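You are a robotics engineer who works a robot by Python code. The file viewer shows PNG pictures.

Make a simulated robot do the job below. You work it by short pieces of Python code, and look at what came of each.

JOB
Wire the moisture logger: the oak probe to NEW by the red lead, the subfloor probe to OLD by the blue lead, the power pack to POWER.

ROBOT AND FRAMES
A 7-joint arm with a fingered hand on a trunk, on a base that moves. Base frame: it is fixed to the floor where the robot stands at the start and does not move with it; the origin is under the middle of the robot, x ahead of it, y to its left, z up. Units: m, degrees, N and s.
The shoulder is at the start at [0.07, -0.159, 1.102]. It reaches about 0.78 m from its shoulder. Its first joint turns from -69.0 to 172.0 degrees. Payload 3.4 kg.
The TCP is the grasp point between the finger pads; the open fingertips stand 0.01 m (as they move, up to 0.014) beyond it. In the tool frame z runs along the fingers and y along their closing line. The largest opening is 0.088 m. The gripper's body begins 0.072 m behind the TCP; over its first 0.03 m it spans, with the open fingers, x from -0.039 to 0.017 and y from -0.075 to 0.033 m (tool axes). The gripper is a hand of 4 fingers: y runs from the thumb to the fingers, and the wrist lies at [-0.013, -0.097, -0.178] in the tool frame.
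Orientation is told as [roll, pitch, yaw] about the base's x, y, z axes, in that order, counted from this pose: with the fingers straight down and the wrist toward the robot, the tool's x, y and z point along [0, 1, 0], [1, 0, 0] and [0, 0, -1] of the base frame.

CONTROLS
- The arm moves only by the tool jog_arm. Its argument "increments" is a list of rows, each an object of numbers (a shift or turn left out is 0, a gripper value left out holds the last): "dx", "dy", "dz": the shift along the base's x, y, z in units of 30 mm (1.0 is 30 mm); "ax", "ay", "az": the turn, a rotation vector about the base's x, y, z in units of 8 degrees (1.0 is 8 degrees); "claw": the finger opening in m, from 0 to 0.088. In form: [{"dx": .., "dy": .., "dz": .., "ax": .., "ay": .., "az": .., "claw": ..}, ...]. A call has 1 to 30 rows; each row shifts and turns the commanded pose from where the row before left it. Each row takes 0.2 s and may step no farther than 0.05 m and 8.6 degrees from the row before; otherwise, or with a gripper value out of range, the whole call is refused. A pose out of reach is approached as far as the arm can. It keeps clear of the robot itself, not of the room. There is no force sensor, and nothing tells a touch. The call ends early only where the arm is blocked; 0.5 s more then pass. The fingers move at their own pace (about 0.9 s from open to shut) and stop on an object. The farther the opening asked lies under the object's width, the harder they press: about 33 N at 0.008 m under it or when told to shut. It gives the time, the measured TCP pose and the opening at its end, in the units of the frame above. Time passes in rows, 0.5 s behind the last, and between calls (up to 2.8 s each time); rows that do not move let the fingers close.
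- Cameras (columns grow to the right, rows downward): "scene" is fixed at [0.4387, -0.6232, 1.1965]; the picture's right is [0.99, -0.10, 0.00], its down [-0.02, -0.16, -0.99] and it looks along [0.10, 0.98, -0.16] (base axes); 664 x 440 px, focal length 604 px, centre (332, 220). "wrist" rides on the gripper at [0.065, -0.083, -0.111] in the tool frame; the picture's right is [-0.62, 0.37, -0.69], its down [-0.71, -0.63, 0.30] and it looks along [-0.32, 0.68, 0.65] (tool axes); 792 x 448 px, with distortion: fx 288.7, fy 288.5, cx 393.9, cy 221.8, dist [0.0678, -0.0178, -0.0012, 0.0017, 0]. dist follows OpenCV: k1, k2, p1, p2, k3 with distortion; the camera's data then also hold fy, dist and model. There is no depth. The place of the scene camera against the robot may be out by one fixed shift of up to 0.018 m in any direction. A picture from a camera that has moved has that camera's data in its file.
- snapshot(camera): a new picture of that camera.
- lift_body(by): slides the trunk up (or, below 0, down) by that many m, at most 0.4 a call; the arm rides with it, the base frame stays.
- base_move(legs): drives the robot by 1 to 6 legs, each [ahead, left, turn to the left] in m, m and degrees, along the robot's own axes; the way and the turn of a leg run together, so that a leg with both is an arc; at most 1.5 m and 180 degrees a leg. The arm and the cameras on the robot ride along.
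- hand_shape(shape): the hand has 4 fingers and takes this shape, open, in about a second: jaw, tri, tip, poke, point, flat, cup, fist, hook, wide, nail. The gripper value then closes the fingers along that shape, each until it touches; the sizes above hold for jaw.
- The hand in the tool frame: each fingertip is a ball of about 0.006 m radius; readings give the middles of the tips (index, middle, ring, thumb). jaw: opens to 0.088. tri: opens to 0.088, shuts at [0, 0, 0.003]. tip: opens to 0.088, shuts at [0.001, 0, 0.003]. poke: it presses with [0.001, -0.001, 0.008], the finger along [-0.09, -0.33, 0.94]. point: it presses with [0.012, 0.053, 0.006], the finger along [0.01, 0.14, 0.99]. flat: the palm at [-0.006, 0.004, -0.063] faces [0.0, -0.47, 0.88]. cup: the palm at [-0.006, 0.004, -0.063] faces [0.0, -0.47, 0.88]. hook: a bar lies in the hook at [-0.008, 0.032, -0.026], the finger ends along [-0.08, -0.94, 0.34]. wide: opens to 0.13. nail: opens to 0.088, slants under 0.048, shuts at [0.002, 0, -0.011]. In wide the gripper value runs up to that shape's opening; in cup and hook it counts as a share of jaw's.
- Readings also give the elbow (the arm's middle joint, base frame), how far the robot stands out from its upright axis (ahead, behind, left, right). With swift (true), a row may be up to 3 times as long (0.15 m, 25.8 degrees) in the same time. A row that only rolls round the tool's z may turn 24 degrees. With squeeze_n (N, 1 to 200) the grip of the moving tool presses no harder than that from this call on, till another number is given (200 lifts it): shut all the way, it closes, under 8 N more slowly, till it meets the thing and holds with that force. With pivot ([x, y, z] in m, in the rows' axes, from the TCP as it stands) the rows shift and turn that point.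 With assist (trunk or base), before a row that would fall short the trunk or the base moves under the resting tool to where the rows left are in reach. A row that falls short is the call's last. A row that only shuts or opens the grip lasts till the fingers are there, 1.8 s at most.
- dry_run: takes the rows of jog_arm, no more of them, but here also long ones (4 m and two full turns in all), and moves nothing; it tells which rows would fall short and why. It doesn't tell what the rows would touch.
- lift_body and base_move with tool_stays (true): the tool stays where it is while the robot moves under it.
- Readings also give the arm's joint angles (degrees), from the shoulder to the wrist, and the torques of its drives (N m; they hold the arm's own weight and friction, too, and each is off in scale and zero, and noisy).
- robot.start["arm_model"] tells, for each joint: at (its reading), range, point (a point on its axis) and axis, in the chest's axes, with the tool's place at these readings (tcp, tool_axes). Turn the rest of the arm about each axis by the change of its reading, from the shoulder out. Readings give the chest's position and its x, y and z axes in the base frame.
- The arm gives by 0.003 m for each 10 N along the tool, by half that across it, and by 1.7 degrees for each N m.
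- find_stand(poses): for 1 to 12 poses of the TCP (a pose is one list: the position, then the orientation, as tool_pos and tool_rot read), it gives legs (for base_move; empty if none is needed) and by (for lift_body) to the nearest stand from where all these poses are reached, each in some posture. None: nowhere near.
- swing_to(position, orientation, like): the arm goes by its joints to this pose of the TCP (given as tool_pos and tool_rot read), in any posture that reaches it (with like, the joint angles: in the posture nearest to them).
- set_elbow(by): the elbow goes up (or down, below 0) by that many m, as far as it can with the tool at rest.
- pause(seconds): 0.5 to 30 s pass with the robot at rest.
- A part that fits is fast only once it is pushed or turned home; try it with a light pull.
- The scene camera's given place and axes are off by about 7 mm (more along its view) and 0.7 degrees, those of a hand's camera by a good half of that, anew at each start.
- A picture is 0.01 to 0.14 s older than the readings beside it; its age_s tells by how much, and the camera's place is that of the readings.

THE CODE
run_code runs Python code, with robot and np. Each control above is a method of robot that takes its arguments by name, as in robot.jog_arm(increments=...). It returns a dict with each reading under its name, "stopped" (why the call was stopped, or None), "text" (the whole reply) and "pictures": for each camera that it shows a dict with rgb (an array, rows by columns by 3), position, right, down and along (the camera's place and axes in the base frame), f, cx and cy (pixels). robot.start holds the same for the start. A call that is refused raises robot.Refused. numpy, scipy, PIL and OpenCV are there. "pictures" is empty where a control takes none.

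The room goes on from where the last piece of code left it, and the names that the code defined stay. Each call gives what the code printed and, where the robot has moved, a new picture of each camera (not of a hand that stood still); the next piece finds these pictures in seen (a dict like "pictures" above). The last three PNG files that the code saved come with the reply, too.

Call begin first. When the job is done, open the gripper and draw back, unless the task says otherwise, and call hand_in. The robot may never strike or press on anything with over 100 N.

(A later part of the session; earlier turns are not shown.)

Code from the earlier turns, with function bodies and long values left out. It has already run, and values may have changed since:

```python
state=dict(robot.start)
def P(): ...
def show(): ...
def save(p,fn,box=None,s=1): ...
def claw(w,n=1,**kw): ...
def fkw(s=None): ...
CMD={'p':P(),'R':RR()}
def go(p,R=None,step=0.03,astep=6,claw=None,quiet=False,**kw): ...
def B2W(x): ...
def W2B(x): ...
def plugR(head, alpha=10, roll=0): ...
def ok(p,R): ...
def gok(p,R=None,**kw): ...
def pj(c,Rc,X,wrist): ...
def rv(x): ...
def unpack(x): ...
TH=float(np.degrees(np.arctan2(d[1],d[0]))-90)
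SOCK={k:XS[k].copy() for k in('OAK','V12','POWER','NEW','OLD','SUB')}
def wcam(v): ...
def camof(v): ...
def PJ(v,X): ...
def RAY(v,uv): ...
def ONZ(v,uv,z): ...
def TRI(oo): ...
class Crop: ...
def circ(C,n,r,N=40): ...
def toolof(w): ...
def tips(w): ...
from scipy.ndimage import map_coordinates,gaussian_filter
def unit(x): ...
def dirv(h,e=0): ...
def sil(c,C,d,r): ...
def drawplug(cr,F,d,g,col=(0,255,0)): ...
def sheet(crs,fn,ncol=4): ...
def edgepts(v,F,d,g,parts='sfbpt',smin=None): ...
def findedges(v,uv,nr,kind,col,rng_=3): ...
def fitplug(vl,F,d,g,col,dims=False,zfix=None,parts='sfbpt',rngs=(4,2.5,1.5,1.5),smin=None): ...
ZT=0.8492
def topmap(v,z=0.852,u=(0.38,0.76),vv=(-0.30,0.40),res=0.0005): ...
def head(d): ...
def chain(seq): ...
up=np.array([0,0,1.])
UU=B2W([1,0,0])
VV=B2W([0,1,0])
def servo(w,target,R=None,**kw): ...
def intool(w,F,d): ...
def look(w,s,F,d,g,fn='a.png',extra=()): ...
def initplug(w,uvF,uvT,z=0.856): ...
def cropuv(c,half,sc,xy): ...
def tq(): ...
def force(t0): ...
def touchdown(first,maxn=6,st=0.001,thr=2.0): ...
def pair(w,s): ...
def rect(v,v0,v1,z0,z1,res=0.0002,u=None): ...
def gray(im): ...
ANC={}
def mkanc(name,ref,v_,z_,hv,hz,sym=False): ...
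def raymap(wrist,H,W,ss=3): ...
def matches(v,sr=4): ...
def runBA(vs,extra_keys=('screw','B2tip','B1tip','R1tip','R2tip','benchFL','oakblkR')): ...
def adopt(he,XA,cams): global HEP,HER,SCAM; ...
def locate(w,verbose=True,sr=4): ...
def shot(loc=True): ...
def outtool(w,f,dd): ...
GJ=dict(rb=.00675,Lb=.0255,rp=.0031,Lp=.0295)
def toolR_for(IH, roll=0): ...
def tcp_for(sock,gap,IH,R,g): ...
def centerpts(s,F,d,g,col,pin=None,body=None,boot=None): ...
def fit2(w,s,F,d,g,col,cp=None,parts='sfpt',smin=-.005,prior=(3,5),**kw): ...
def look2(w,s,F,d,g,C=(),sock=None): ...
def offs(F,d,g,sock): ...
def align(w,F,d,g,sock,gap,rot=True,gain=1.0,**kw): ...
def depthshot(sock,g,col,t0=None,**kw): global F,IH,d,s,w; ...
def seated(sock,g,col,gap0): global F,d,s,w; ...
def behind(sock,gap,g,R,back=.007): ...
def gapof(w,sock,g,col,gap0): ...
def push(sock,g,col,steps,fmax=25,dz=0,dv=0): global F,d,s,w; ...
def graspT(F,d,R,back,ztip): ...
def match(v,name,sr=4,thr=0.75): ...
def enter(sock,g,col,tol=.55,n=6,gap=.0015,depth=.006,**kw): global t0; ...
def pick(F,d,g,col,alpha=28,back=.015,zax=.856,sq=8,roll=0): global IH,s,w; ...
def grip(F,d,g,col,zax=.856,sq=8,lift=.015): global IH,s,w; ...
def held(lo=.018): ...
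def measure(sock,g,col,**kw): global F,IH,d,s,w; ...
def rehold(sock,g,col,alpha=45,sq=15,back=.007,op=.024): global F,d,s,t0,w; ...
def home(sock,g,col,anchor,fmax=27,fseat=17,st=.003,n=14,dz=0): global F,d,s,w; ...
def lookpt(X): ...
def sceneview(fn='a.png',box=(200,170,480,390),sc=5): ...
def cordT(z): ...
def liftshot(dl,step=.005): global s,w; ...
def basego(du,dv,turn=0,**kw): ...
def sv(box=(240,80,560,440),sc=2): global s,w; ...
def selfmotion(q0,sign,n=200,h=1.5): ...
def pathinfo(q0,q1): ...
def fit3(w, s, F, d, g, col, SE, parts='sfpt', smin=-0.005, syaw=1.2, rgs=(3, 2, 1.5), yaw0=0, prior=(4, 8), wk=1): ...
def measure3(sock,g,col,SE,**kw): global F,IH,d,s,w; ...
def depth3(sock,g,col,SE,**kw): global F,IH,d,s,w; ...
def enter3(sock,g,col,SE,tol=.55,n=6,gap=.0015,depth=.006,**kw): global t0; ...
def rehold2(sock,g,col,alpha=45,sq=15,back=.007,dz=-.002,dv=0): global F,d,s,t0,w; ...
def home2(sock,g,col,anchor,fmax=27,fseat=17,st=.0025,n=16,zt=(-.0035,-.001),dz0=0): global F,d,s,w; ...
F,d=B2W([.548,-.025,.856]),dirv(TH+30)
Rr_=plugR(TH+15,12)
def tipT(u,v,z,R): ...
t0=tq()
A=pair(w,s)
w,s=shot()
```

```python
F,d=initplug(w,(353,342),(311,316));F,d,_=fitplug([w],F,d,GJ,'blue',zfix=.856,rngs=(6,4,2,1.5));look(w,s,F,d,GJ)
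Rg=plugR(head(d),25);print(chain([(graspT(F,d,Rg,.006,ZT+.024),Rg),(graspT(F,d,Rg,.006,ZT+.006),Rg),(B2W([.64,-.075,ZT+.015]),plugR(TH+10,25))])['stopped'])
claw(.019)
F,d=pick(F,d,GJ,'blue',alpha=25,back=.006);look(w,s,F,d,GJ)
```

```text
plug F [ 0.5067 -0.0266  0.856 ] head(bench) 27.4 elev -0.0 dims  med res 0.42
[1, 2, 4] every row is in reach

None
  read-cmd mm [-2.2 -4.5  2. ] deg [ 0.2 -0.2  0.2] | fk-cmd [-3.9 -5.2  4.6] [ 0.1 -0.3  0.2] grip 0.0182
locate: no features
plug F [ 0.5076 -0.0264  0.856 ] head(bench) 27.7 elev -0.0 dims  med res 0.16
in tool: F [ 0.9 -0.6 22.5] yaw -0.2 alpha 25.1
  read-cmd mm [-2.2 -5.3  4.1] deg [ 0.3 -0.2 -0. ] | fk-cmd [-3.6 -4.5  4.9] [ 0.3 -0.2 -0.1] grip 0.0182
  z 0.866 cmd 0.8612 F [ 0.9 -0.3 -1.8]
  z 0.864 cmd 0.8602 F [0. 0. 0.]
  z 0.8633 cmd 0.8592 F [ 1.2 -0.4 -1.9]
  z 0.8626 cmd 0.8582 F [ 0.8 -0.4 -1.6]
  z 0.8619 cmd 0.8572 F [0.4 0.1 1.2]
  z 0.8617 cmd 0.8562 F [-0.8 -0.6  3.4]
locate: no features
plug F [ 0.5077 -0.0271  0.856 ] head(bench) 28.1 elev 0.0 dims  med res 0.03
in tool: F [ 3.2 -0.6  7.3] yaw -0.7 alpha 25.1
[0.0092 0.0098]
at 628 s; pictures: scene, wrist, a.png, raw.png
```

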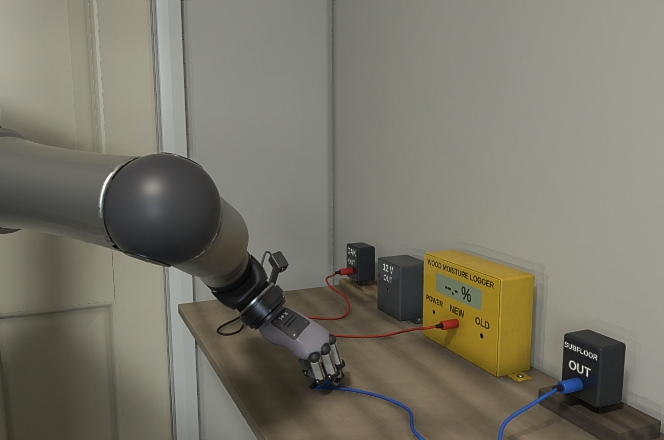

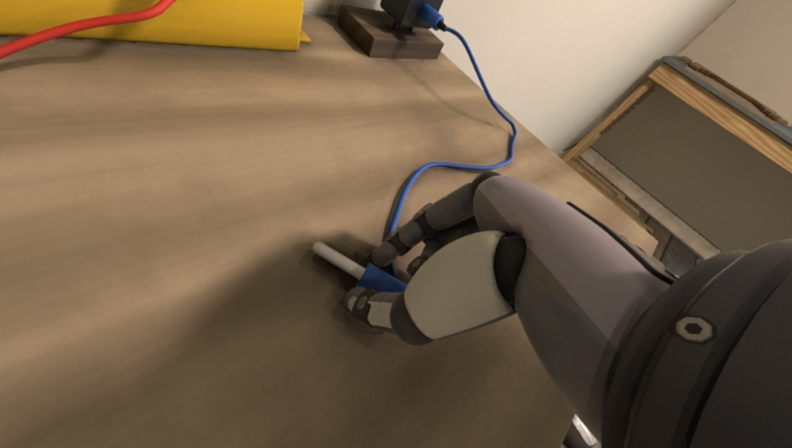

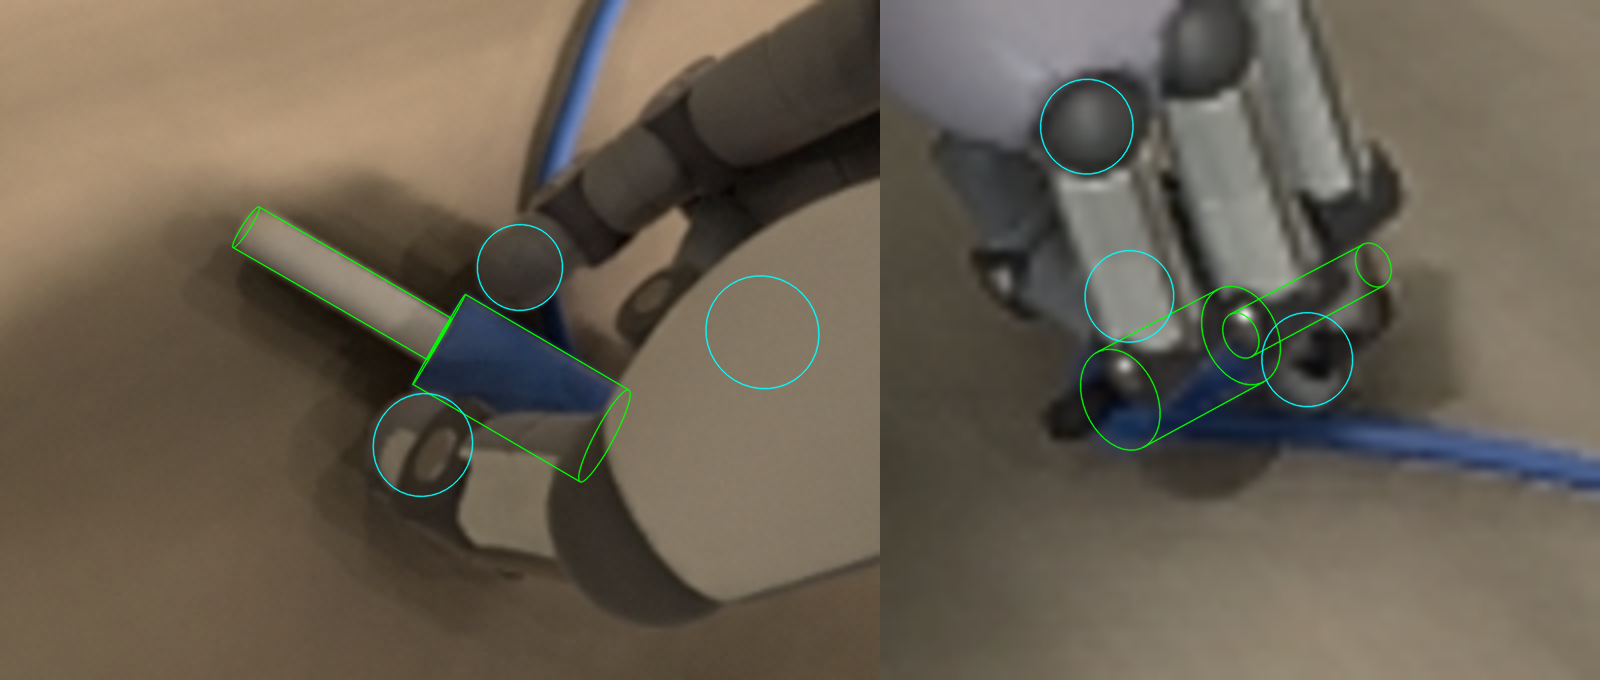

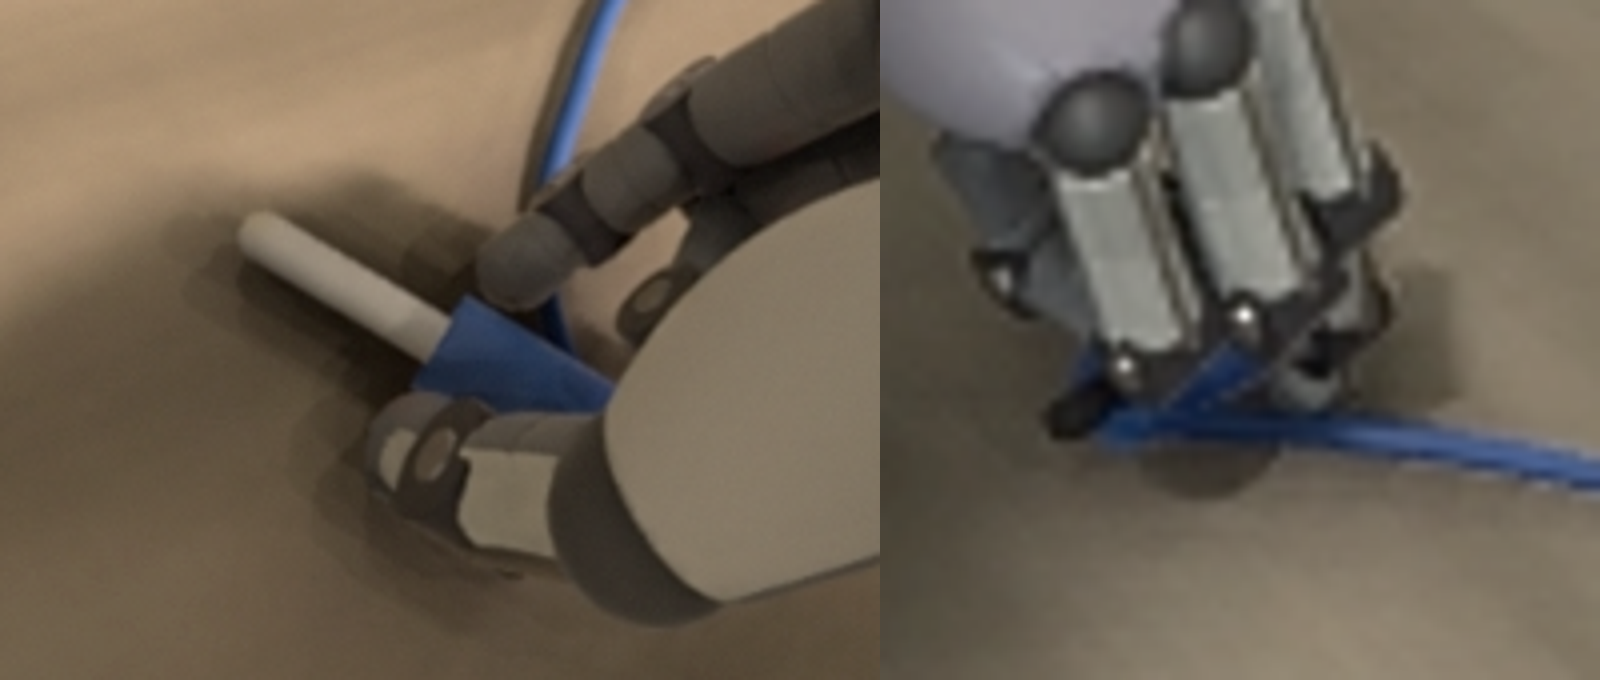

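```python
claw(0.0,squeeze_n=7);w,s=shot();print(state['fingertips'],state['grip_width']);A=pair(w,s);zb=CMD['p'][2]
go(CMD['p']+.006*up,step=.003);w,s=shot(False);print(state['fingertips'],state['grip_width']);held();Bq=pair(w,s)
p=B2W([.645,-.07,zb+.006]);gok(p,plugR(TH+15,25),step=.007,astep=3);w,s=shot();print(state['fingertips'],state['grip_width'])
save(np.vstack([A,Bq,pair(w,s)]),'a.png')
```

```text
locate: no features
[[0.0006, 0.0088, 0.0036], [-0.0066, -0.0028, -0.0403], [-0.0214, -0.0063, -0.0468], [0.001, -0.0134, 0.0029]] 0.0097
  read-cmd mm [-0.  -3.6  2.1] deg [-0.3 -0.2 -0. ] | fk-cmd [-2.3 -4.   3. ] [-0.2 -0.2 -0.1] grip 0.0099
[[0.0006, 0.0101, 0.0031], [-0.0071, -0.0032, -0.0462], [-0.0205, -0.0046, -0.0531], [0.0001, -0.0134, 0.0018]] 0.0099
  read-cmd mm [-3.4 -1.6  3. ] deg [-0.1  0.  -0.2] | fk-cmd [-3.5 -3.   2.7] [-0.2 -0.2 -0.1] grip 0.01
locate n=3 shift [ 0.7  0.1 -0.3] rms px 0.07 sd [0.19 0.18 0.18]
[[0.0006, 0.0101, 0.0031], [-0.007, -0.0032, -0.0451], [-0.0211, -0.0051, -0.0522], [0.0001, -0.0134, 0.0018]] 0.01
at 635 s; pictures: scene, wrist, a.png
```

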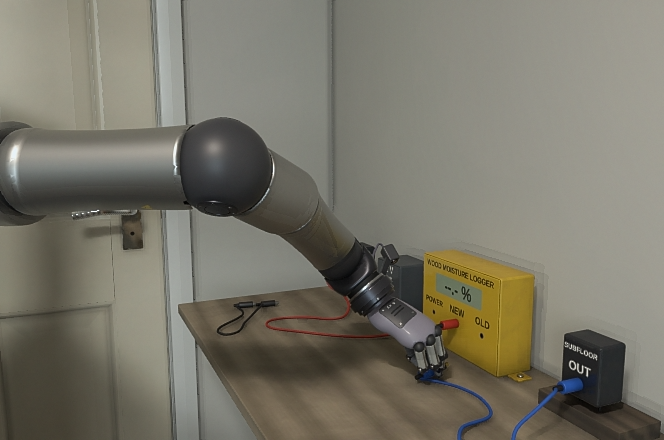

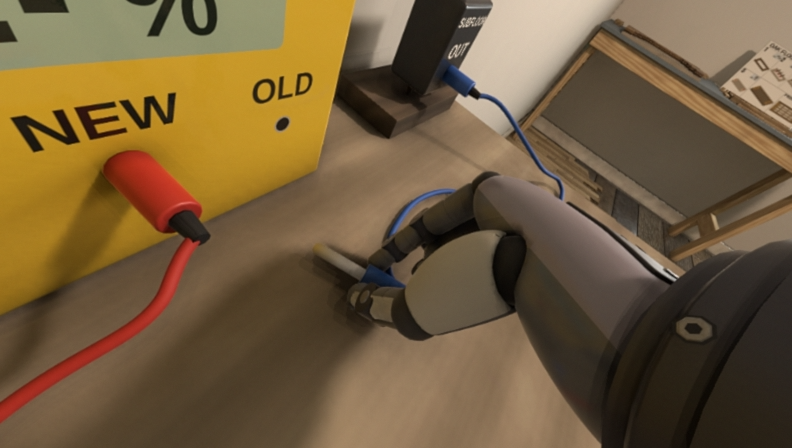

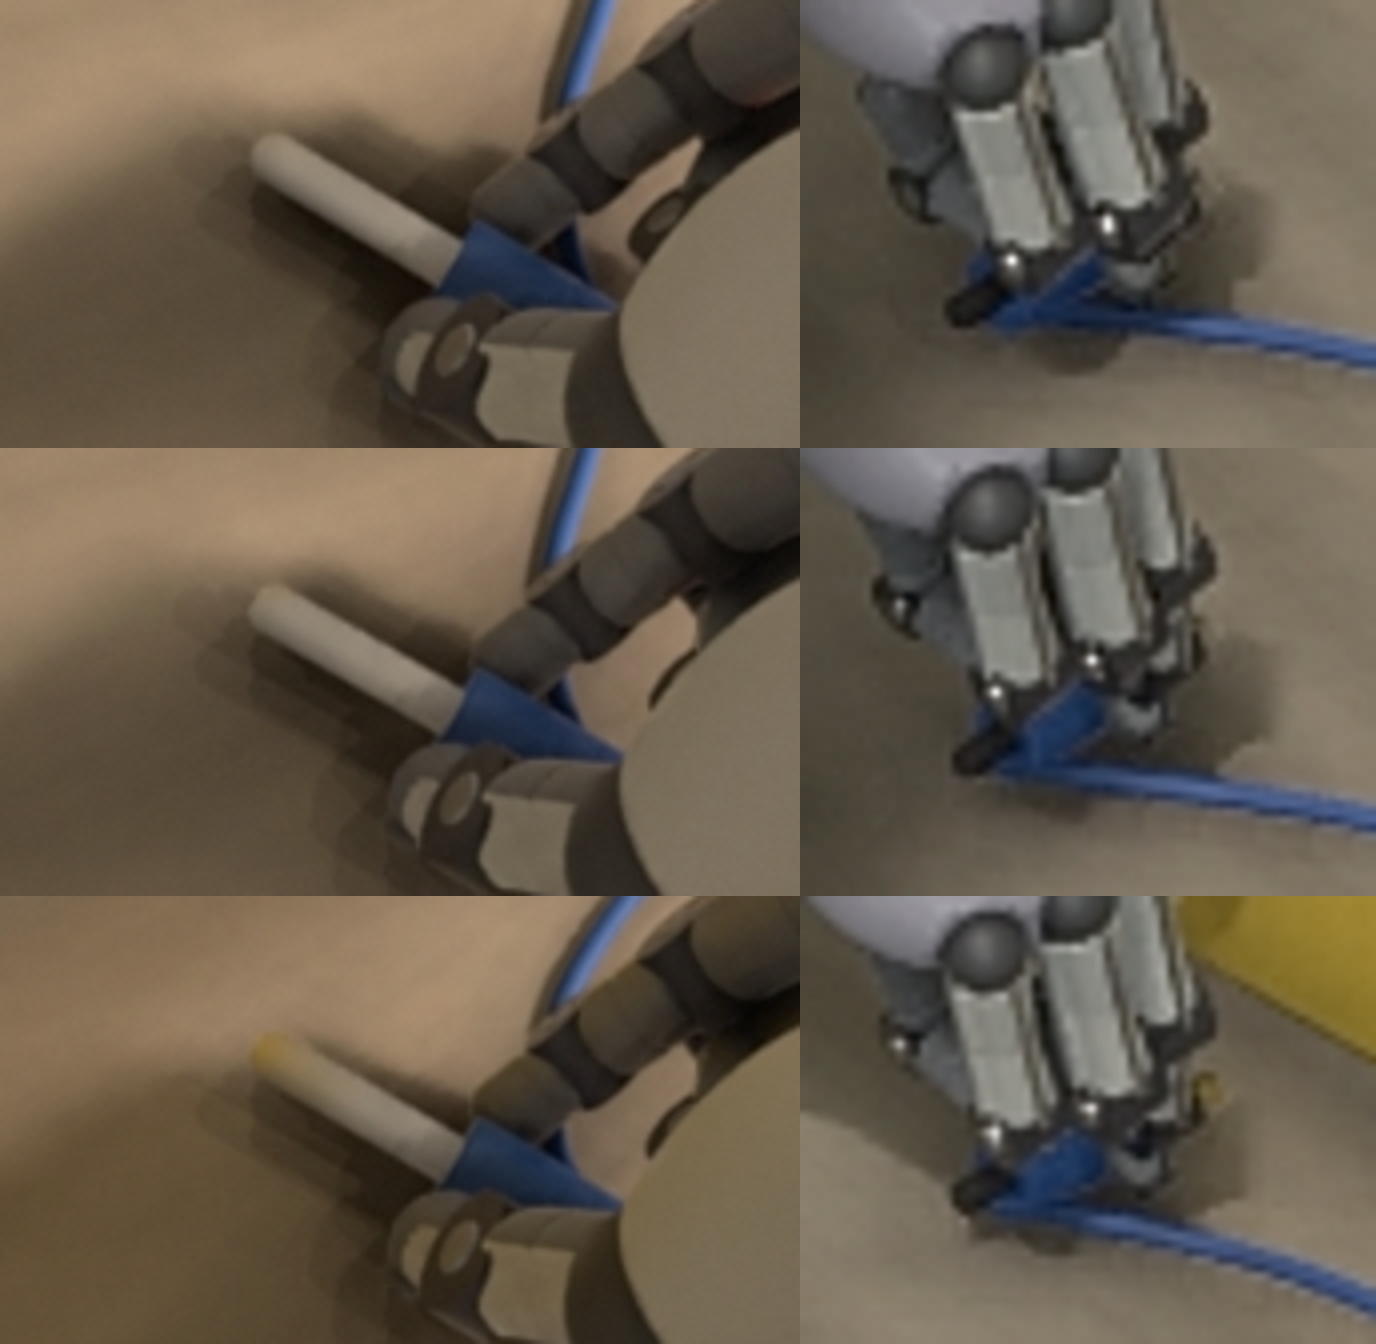

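```python
IH=(np.array([.0032,-.0016,.0073]),unit(np.array([np.cos(np.radians(25)),0,np.sin(np.radians(25))])))
F,d=outtool(w,*IH);SE=[('b',1,-.020),('b',1,-.018),('b',1,-.016),('b',1,-.014)]
F,d,C=fit3(w,s,F,d,GJ,'blue',SE,parts='fpt',rgs=(4,3,2));IH=intool(w,F,d)
Ri=toolR_for(IH);gok(B2W([.64,-.072,.895]),step=.007);gok(tcp_for('OLD',.02,IH,Ri,GJ),Ri,step=.006,astep=3)
SE=[('b',1,-.022),('b',1,-.020),('b',1,-.018),('b',1,-.016)]+[('p',sd,a) for sd in(1,-1) for a in(.015,.019,.023)]
e=measure3('OLD',GJ,'blue',SE,parts='fpt',rgs=(4,3,2,1.5))
```

```text
fit F [ 0.6472 -0.0704  0.8563] head 14.9 elev 0.5 scene res [('b', 2.1, 1.0), ('b', 0.5, 1.0), ('b', -1.8, 1.0), ('b', -2.8, 1.0)]
in tool: F [1.5 0.4 9.7] yaw 0.0 alpha 24.5
  read-cmd mm [-2.5 -4.   3. ] deg [-0.1  0.  -0. ] | fk-cmd [-2.9 -4.2  3.4] [-0.2 -0.2 -0. ] grip 0.01
  read-cmd mm [-1.3 -5.6  2.2] deg [-0.3 -0.2  0.3] | fk-cmd [-2.8 -5.3  2.9] [-0.3 -0.2  0.2] grip 0.01
locate n=6 shift [1.  0.7 0.2] rms px 0.15 sd [0.05 0.05 0.1 ]
fit F [ 0.6677 -0.0759  0.9059] head 1.3 elev 1.7 scene res [('b', 0.5, 1.0), ('b', 0.1, 1.0), ('b', -0.4, 1.0), ('b', -0.9, 1.0), ('p', 1.5, 0.6), ('p', 0.3, 0.6), ('p', 0.3, 0.6), ('p', -0.6, 0.6), ('p', 0.8, 0.6), ('p', 0.8, 0.6)]
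in tool: F [ 2.6 -1.9  6. ] yaw -1.1 alpha 22.8
tip-socket mm (u,v,z) [-23.59  -1.22   7.42]
at 639 s; pictures: scene, wrist, a.png
```

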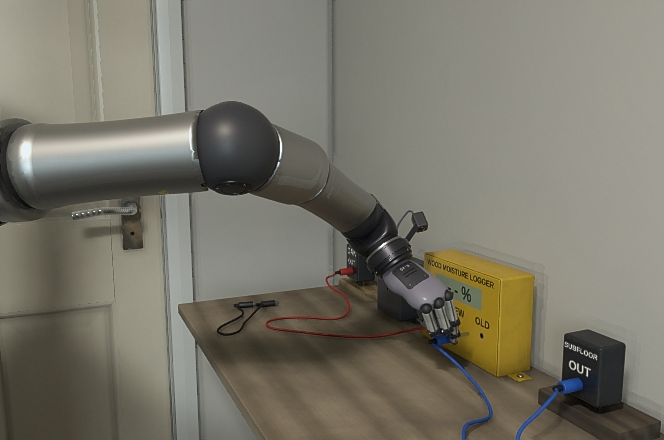

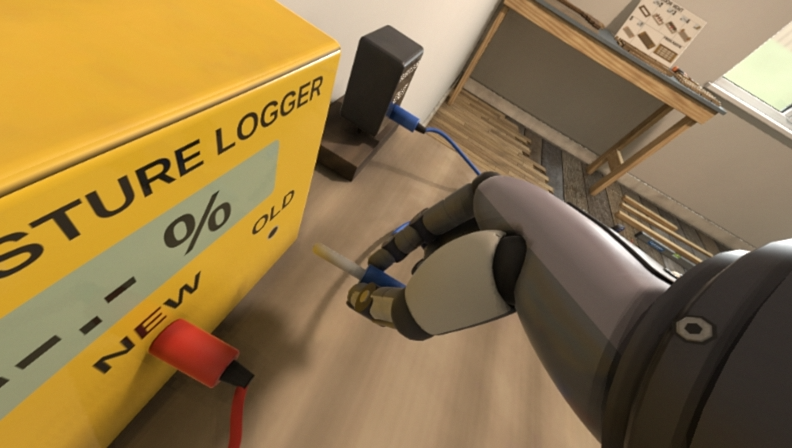

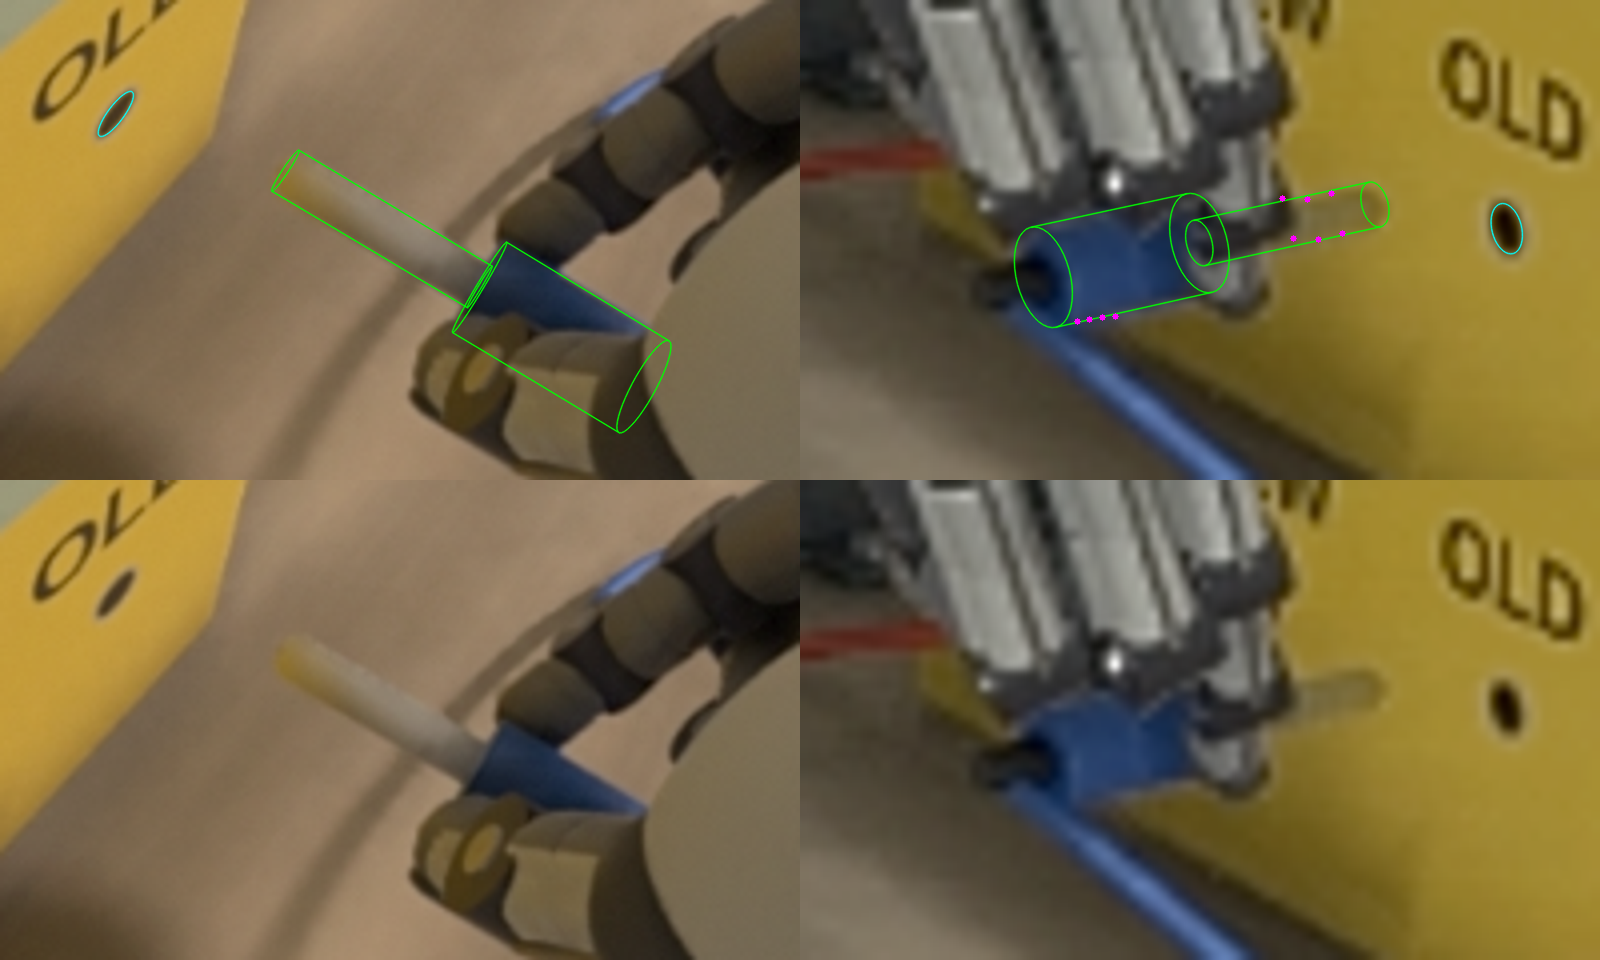

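```python
SE=[('b',1,-.020),('b',1,-.018),('b',1,-.016)]+[('p',sd,a) for sd in(1,-1) for a in(.018,.021,.024)]
e=measure3('OLD',GJ,'blue',SE,parts='fpt');align(w,F,d,GJ,'OLD',.004)
print(enter3('OLD',GJ,'blue',SE,parts='fpt') if False else '')
def enter3(sock,g,col,SE,tol=.55,n=6,gap=.0018,depth=.006,**kw):
    global t0
    for i in range(n):
        e=measure3(sock,g,col,SE,**kw)
        if np.hypot(e[1],e[2])<tol and e[0]>-3.2: break
        align(w,F,d,g,sock,gap,rot=False,gain=.75,step=.002)
    else: return False
    t0=tq();off=W2B(F-SOCK[sock]);a=-e[0]*1e-3+.002
    go(CMD['p']+B2W([a,0,0]),step=.002,quiet=True)
    go(CMD['p']+B2W([depth-.002,-off[1]*.8,-off[2]*.8]),step=.0015)
    kw.pop('parts',None);depth3(sock,g,col,SE,**kw);return True
print(enter3('OLD',GJ,'blue',SE,parts='fpt'))
```

```text
locate n=6 shift [1.  0.7 0.2] rms px 0.14 sd [0.05 0.05 0.1 ]
fit F [ 0.6676 -0.076   0.9057] head 1.3 elev 1.7 scene res [('b', 0.6, 1.0), ('b', -0.3, 1.0), ('b', -0.8, 1.0), ('p', 0.6, 0.6), ('p', 0.6, 0.6), ('p', 0.6, 0.6), ('p', 0.3, 0.6), ('p', 0.6, 0.6), ('p', 0.3, 0.6)]
in tool: F [ 2.5 -1.8  6.1] yaw -1.0 alpha 22.8
tip-socket mm (u,v,z) [-23.67  -1.32   7.28]
  read-cmd mm [-3.2 -3.9  2.1] deg [-0.  -0.3 -0. ] | fk-cmd [-3.8 -4.8  4.2] [ 0.  -0.4 -0. ] grip 0.01

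locate n=5 shift [ 0.5 -0.2  0.8] rms px 0.21 sd [0.05 0.08 0.15]
fit F [ 0.6861 -0.0733  0.9003] head -0.6 elev -0.3 scene res [('b', 0.6, 1.0), ('b', -0.4, 1.0), ('b', -0.8, 1.0), ('p', 1.0, 0.2), ('p', 1.0, 0.3), ('p', 0.8, 0.5), ('p', 0.2, 0.6), ('p', 0.7, 0.6), ('p', 0.2, 0.6)]
in tool: F [ 2.7 -1.8  6.2] yaw -0.8 alpha 23.4
tip-socket mm (u,v,z) [-5.23  0.41  0.74]
  read-cmd mm [-4.3 -3.3  2.7] deg [-0.  -0.3 -0.1] | fk-cmd [-4.  -4.9  2.7] [-0.1 -0.3 -0.1] grip 0.01
locate n=5 shift [ 0.8 -0.3 -0. ] rms px 0.18 sd [0.07 0.1  0.19]
fit F [ 0.6896 -0.0736  0.8986] head -0.5 elev -0.1 scene res [('b', 0.6, 1.0), ('b', -0.3, 1.0), ('b', -0.8, 1.0), ('p', 1.0, 0.3), ('p', 1.1, 0.4), ('p', 0.9, 0.4), ('p', 0.5, 0.5), ('p', 0.3, 0.6), ('p', 0.3, 0.6)]
in tool: F [ 2.6 -1.8  6.3] yaw -0.9 alpha 23.1
tip-socket mm (u,v,z) [-1.67  0.17 -0.78]
  read-cmd mm [-1.  -4.   2.2] deg [ 0.  -0.4 -0. ] | fk-cmd [-3.8 -4.5  3. ] [-0.1 -0.4 -0. ] grip 0.01
locate n=4 shift [0.2 0.5 0.2] rms px 0.09 sd [0.08 0.12 0.24]
fit F [ 0.6898 -0.0737  0.8989] head -0.6 elev -0.2 scene res [('b', 0.7, 1.0), ('b', -0.2, 1.0), ('b', -1.1, 1.0), ('p', 0.9, 0.3), ('p', 0.9, 0.4), ('p', 0.9, 0.3), ('p', 0.3, 0.6), ('p', 0.3, 0.6), ('p', 0.3, 0.6)]
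in tool: F [ 2.4 -1.7  6.5] yaw -0.7 alpha 23.3
tip-socket mm (u,v,z) [-1.51  0.04 -0.6 ]
  read-cmd mm [-3.1 -4.7  3.4] deg [ 0.  -0.4 -0. ] | fk-cmd [-4.1 -3.8  4.1] [ 0.1 -0.4 -0.1] grip 0.01
locate n=5 shift [0.4 0.3 0.1] rms px 0.21 sd [0.07 0.11 0.2 ]
fit F [ 0.6892 -0.0732  0.9002] head -0.6 elev -0.0 scene res [('b', 0.4, 1.0), ('b', -0.1, 1.0), ('b', -1.0, 1.0), ('p', 0.9, 0.3), ('p', 1.0, 0.4), ('p', 0.7, 0.4), ('p', 0.2, 0.6), ('p', 0.3, 0.6), ('p', 0.5, 0.6)]
in tool: F [ 2.6 -1.8  6.3] yaw -0.8 alpha 23.1
tip-socket mm (u,v,z) [-2.07  0.58  0.86]
  read-cmd mm [-2.4 -4.6  2.6] deg [ 0.  -0.4 -0. ] | fk-cmd [-3.9 -5.   3. ] [ 0.  -0.4 -0. ] grip 0.01
locate n=5 shift [0.6 0.7 0. ] rms px 0.21 sd [0.07 0.1  0.18]
fit F [ 0.6895 -0.0743  0.8987] head -0.7 elev 0.0 scene res [('b', 0.9, 1.0), ('b', -0.5, 1.0), ('b', -0.9, 1.0), ('p', 1.0, 0.3), ('p', 1.2, 0.4), ('p', 0.9, 0.3), ('p', 0.6, 0.6), ('p', 0.4, 0.6), ('p', 0.1, 0.6)]
in tool: F [ 2.6 -1.8  6.4] yaw -0.6 alpha 23.1
tip-socket mm (u,v,z) [-1.79 -0.59 -0.69]
  read-cmd mm [-2.6 -4.3  1.7] deg [ 0.  -0.4 -0. ] | fk-cmd [-3.7 -4.   2.9] [-0.  -0.4 -0.1] grip 0.01
locate n=5 shift [0.6 0.3 0.2] rms px 0.25 sd [0.07 0.11 0.2 ]
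fit F [ 0.6899 -0.0736  0.8992] head -0.5 elev -0.3 scene res [('b', 0.5, 1.0), ('b', -0.0, 1.0), ('b', -0.9, 1.0), ('p', 0.8, 0.3), ('p', 0.9, 0.3), ('p', 1.1, 0.4), ('p', -0.2, 0.4), ('p', 0.6, 0.6), ('p', 0.3, 0.6)]
in tool: F [ 2.4 -1.7  6.4] yaw -0.9 alpha 23.3
tip-socket mm (u,v,z) [-1.42  0.24 -0.27]
  read-cmd mm [-1.5 -3.4  2.7] deg [ 0.  -0.4 -0. ] | fk-cmd [-2.9 -4.5  3.9] [ 0.  -0.4 -0.1] grip 0.01
locate n=2 shift [ 0.6  0.2 -0. ] rms px 0.34 sd [0.1  0.27 0.52]
fit F [ 0.698  -0.0748  0.8994] head -1.3 elev -4.8 scene res [('b', 0.8, 1.0), ('b', -0.1, 1.0), ('b', -0.5, 1.0)]
in tool: F [ 2.2 -1.2  6.9] yaw -0.0 alpha 27.9
body front - socket mm [-22.8  -0.8  -0. ] force [-1.4  0.4  1.3] tips [0.0006, 0.0101, 0.0031] [0.0001, -0.0134, 0.0018]
True
at 645 s; pictures: scene, wrist, a.png
```

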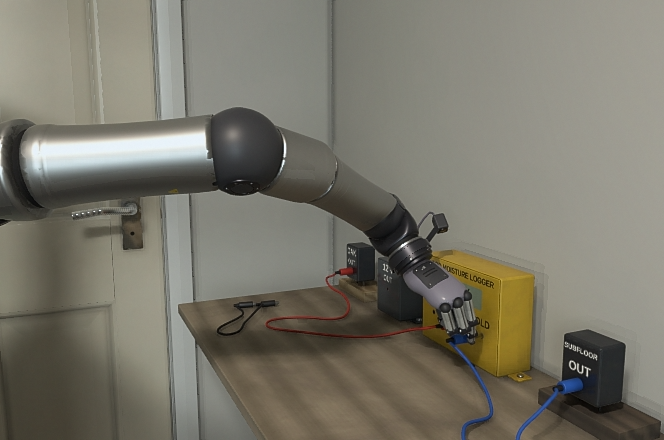

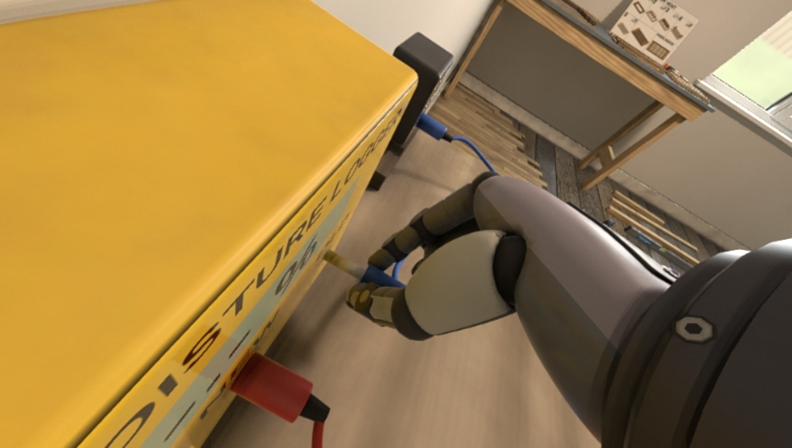

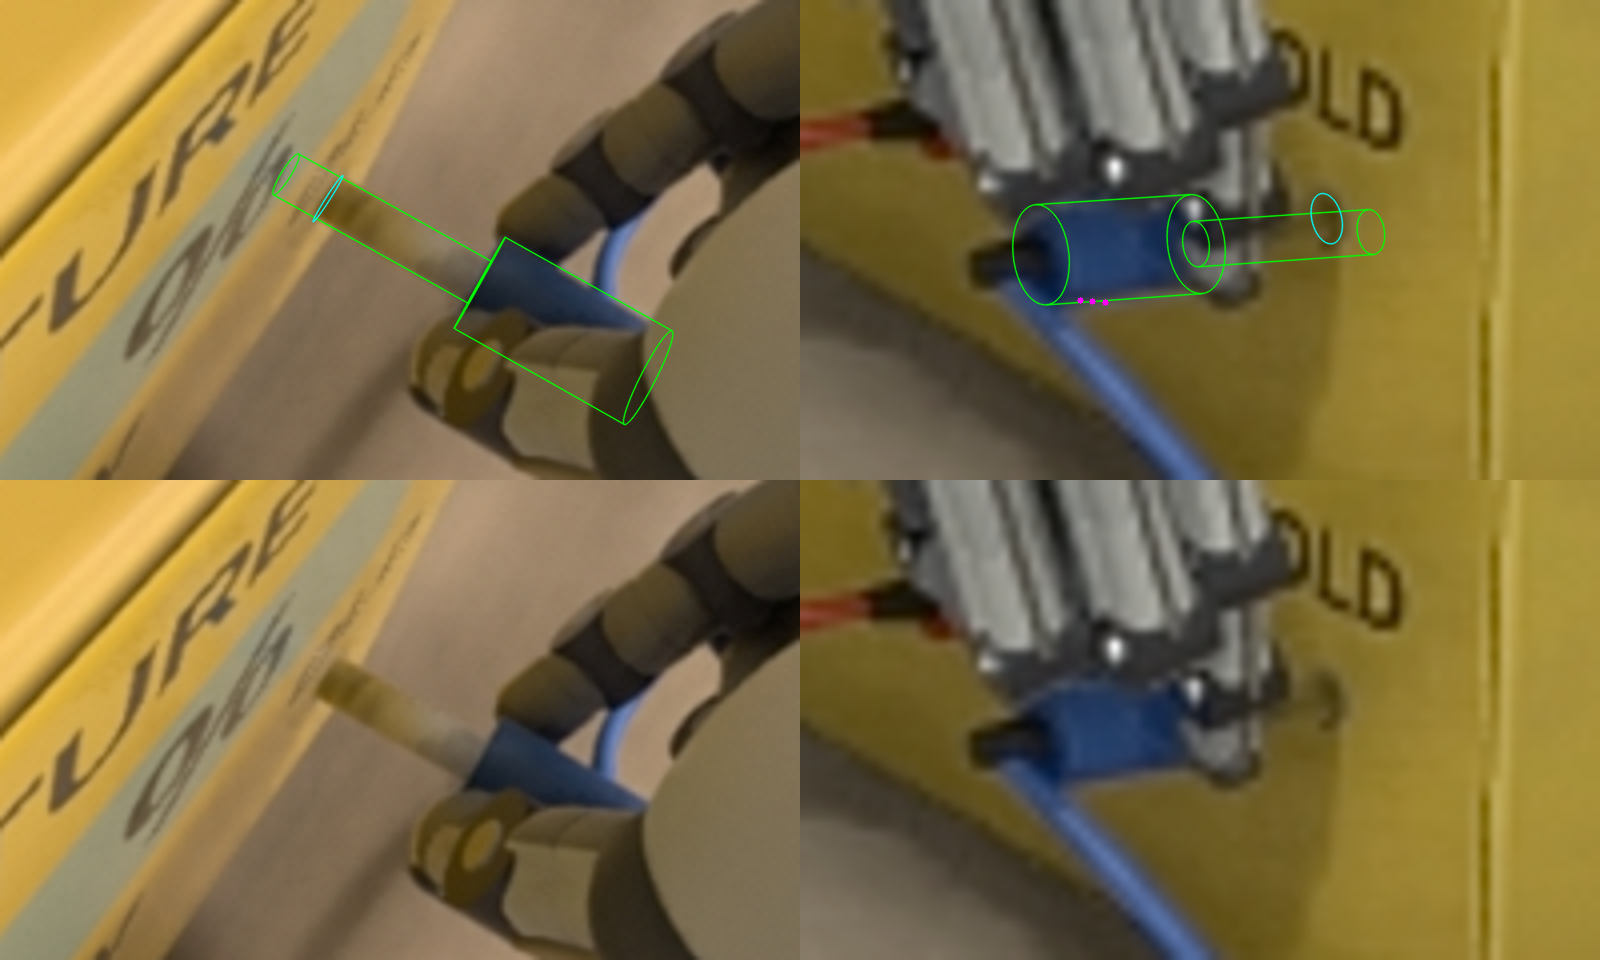

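```python
def stepin(sock,g,col,st,dv=0,dz=0):
    global w,s,F,d
    go(CMD['p']+B2W([st,dv,dz]),step=.002,quiet=True);w,s=shot(False);locate(w,False);gp=gapof2(w,sock,g,col);tm=W2B(tips(w)[[0,3]].mean(0)-SOCK[sock])
    print('gap %.1f'%(gp*1e3),'force',W2B(force(t0)).round(1),'tips mid',(tm*1e3).round(1),'behind front %.1f'%((-tm[0]-gp)*1e3),state['fingertips'][0],state['fingertips'][3])
    F=SOCK[sock]-gp*UU;d=UU;look2(w,s,F,d,g,(),sock);return gp,-tm[0]-gp
def gapof2(w,sock,g,col,lim=(-.002,.028),ang=(-50,50)):
    best=[];c=camof(w)[0]
    for gp in np.arange(lim[0],lim[1],.00025):
        F_=SOCK[sock]-gp*UU;a,b,ww,n=sil(c,F_,UU,g['rb'])
        Pp=np.array([F_+g['rb']*(np.sin(t)*n+np.cos(t)*ww) for t in np.radians(np.linspace(ang[0],ang[1],13))])
        def val(X):
            q=PJ(w,X)-.5;pr=np.stack([map_coordinates(w['rgb'][...,k].astype(float),[q[:,1],q[:,0]],order=1) for k in range(3)],1)
            return {'red':-pr[:,1]/(pr[:,0]+10)*100,'blue':pr[:,2]/(pr[:,0]+pr[:,2]+10)*200,'black':-pr.mean(1)}[col]
        best.append((np.mean(val(Pp-.0005*UU)-val(Pp+.0005*UU)),gp))
    return max(best)[1]
gp,bh=stepin('OLD',GJ,'blue',.005,dv=.0004,dz=-.0004)
if bh>.002: gp,bh=stepin('OLD',GJ,'blue',.004)
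```

```text
gap 20.2 force [-1.7 -0.1 -0.4] tips mid [-23.1   0.3   3. ] behind front 2.9 [0.0006, 0.0101, 0.0031] [0.0001, -0.0134, 0.0018]
gap 18.3 force [-6.1  0.4  1.4] tips mid [-20.   -1.    2.4] behind front 1.7 [0.0014, 0.0102, 0.0039] [-0.0016, -0.0115, 0.0024]
at 647 s; pictures: scene, wrist, a.png
```

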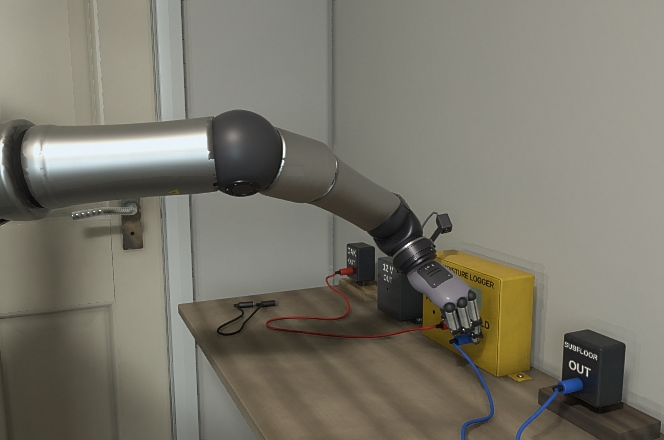

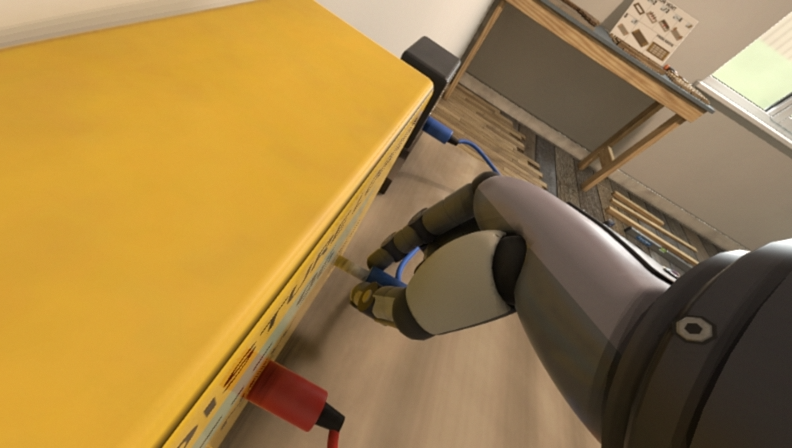

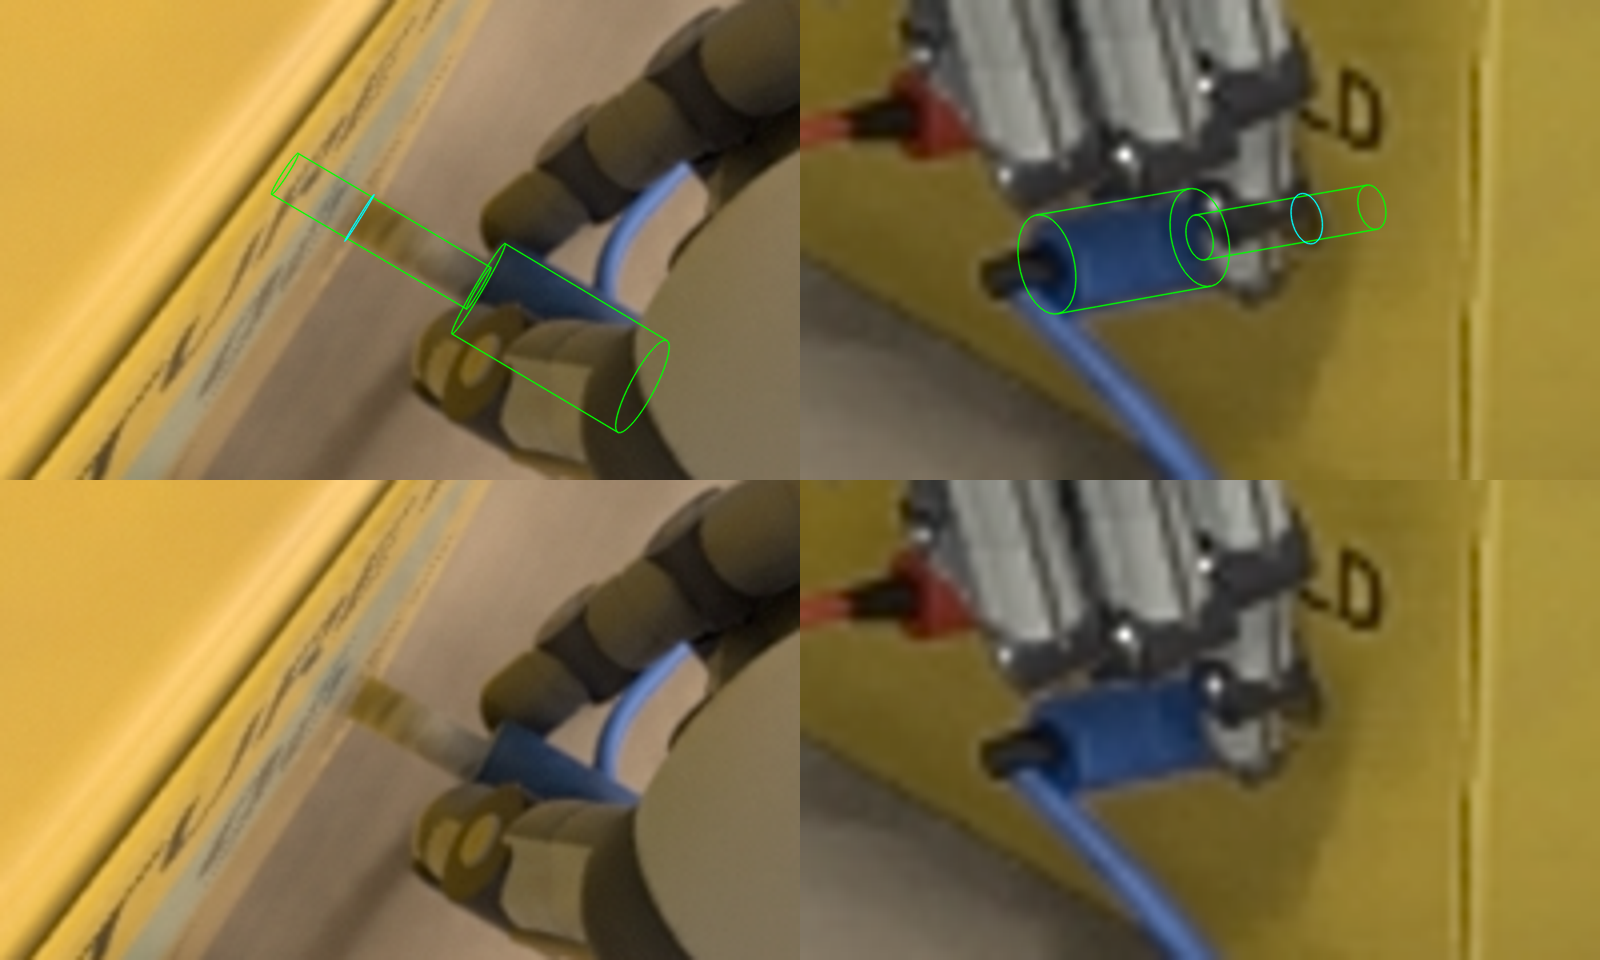

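```python
ANC.pop('OLD',None)
def bodyhold(sock,g,col,alpha=38,sq=25,back=.019,dz=0,dv=0,op=.024,release=True):
    global w,s,F,d,t0
    Rp=plugR(TH,alpha)
    if release: go(CMD['p']-.002*UU,quiet=True);claw(op)
    w,s=shot();gp=gapof2(w,sock,g,col);print('gap after release',gp)
    def TT(gp): return SOCK[sock]-(gp+back)*UU+dz*up+dv*VV-Rp@np.array([0.0005,-0.0008,0.003])
    assert ok(TT(gp),Rp)
    servo(w,TT(gp)+.002*up,Rp,step=.004,astep=3);w,s=shot();gp=gapof2(w,sock,g,col);print('gap',gp)
    for i in range(3):
        e=W2B(toolof(w)[0]-TT(gp));print((e*1e3).round(1))
        if np.abs(e[1:]).max()<.0007 and abs(e[0])<.0015: break
        go(CMD['p']-.8*B2W(e),step=.002,quiet=True);w,s=shot()
    F=SOCK[sock]-gp*UU;d=UU;print('open tips',[(W2B(t-F)*1e3).round(1) for t in tips(w)[[0,3]]]);look2(w,s,F,d,g,(),sock)
    return gp
gp=bodyhold('OLD',GJ,'blue',dz=-.0005)
```

```text
locate n=1 shift [ 0.8 -0.2  0.2] rms px 0.06 sd [0.13 0.29 0.54]
gap after release 0.018250000000000002
  read-cmd mm [-3.  -4.2  1.8] deg [-0.2 -0.1 -0.2] | fk-cmd [-4.6 -3.5  3. ] [-0.2 -0.2 -0.3] grip 0.0237
locate n=5 shift [ 0.4 -0.2 -0.1] rms px 0.1 sd [0.07 0.05 0.1 ]
gap 0.018500000000000003
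[-0.8  0.5  1.7]
locate n=5 shift [-0.1 -0.2  0.3] rms px 0.09 sd [0.07 0.05 0.1 ]
[ 0.1 -0.3  0.5]
open tips [array([-17.7, -19.6,  -0.4]), array([-19.6,  17.8,   0.1])]
at 651 s; pictures: scene, wrist, a.png
```

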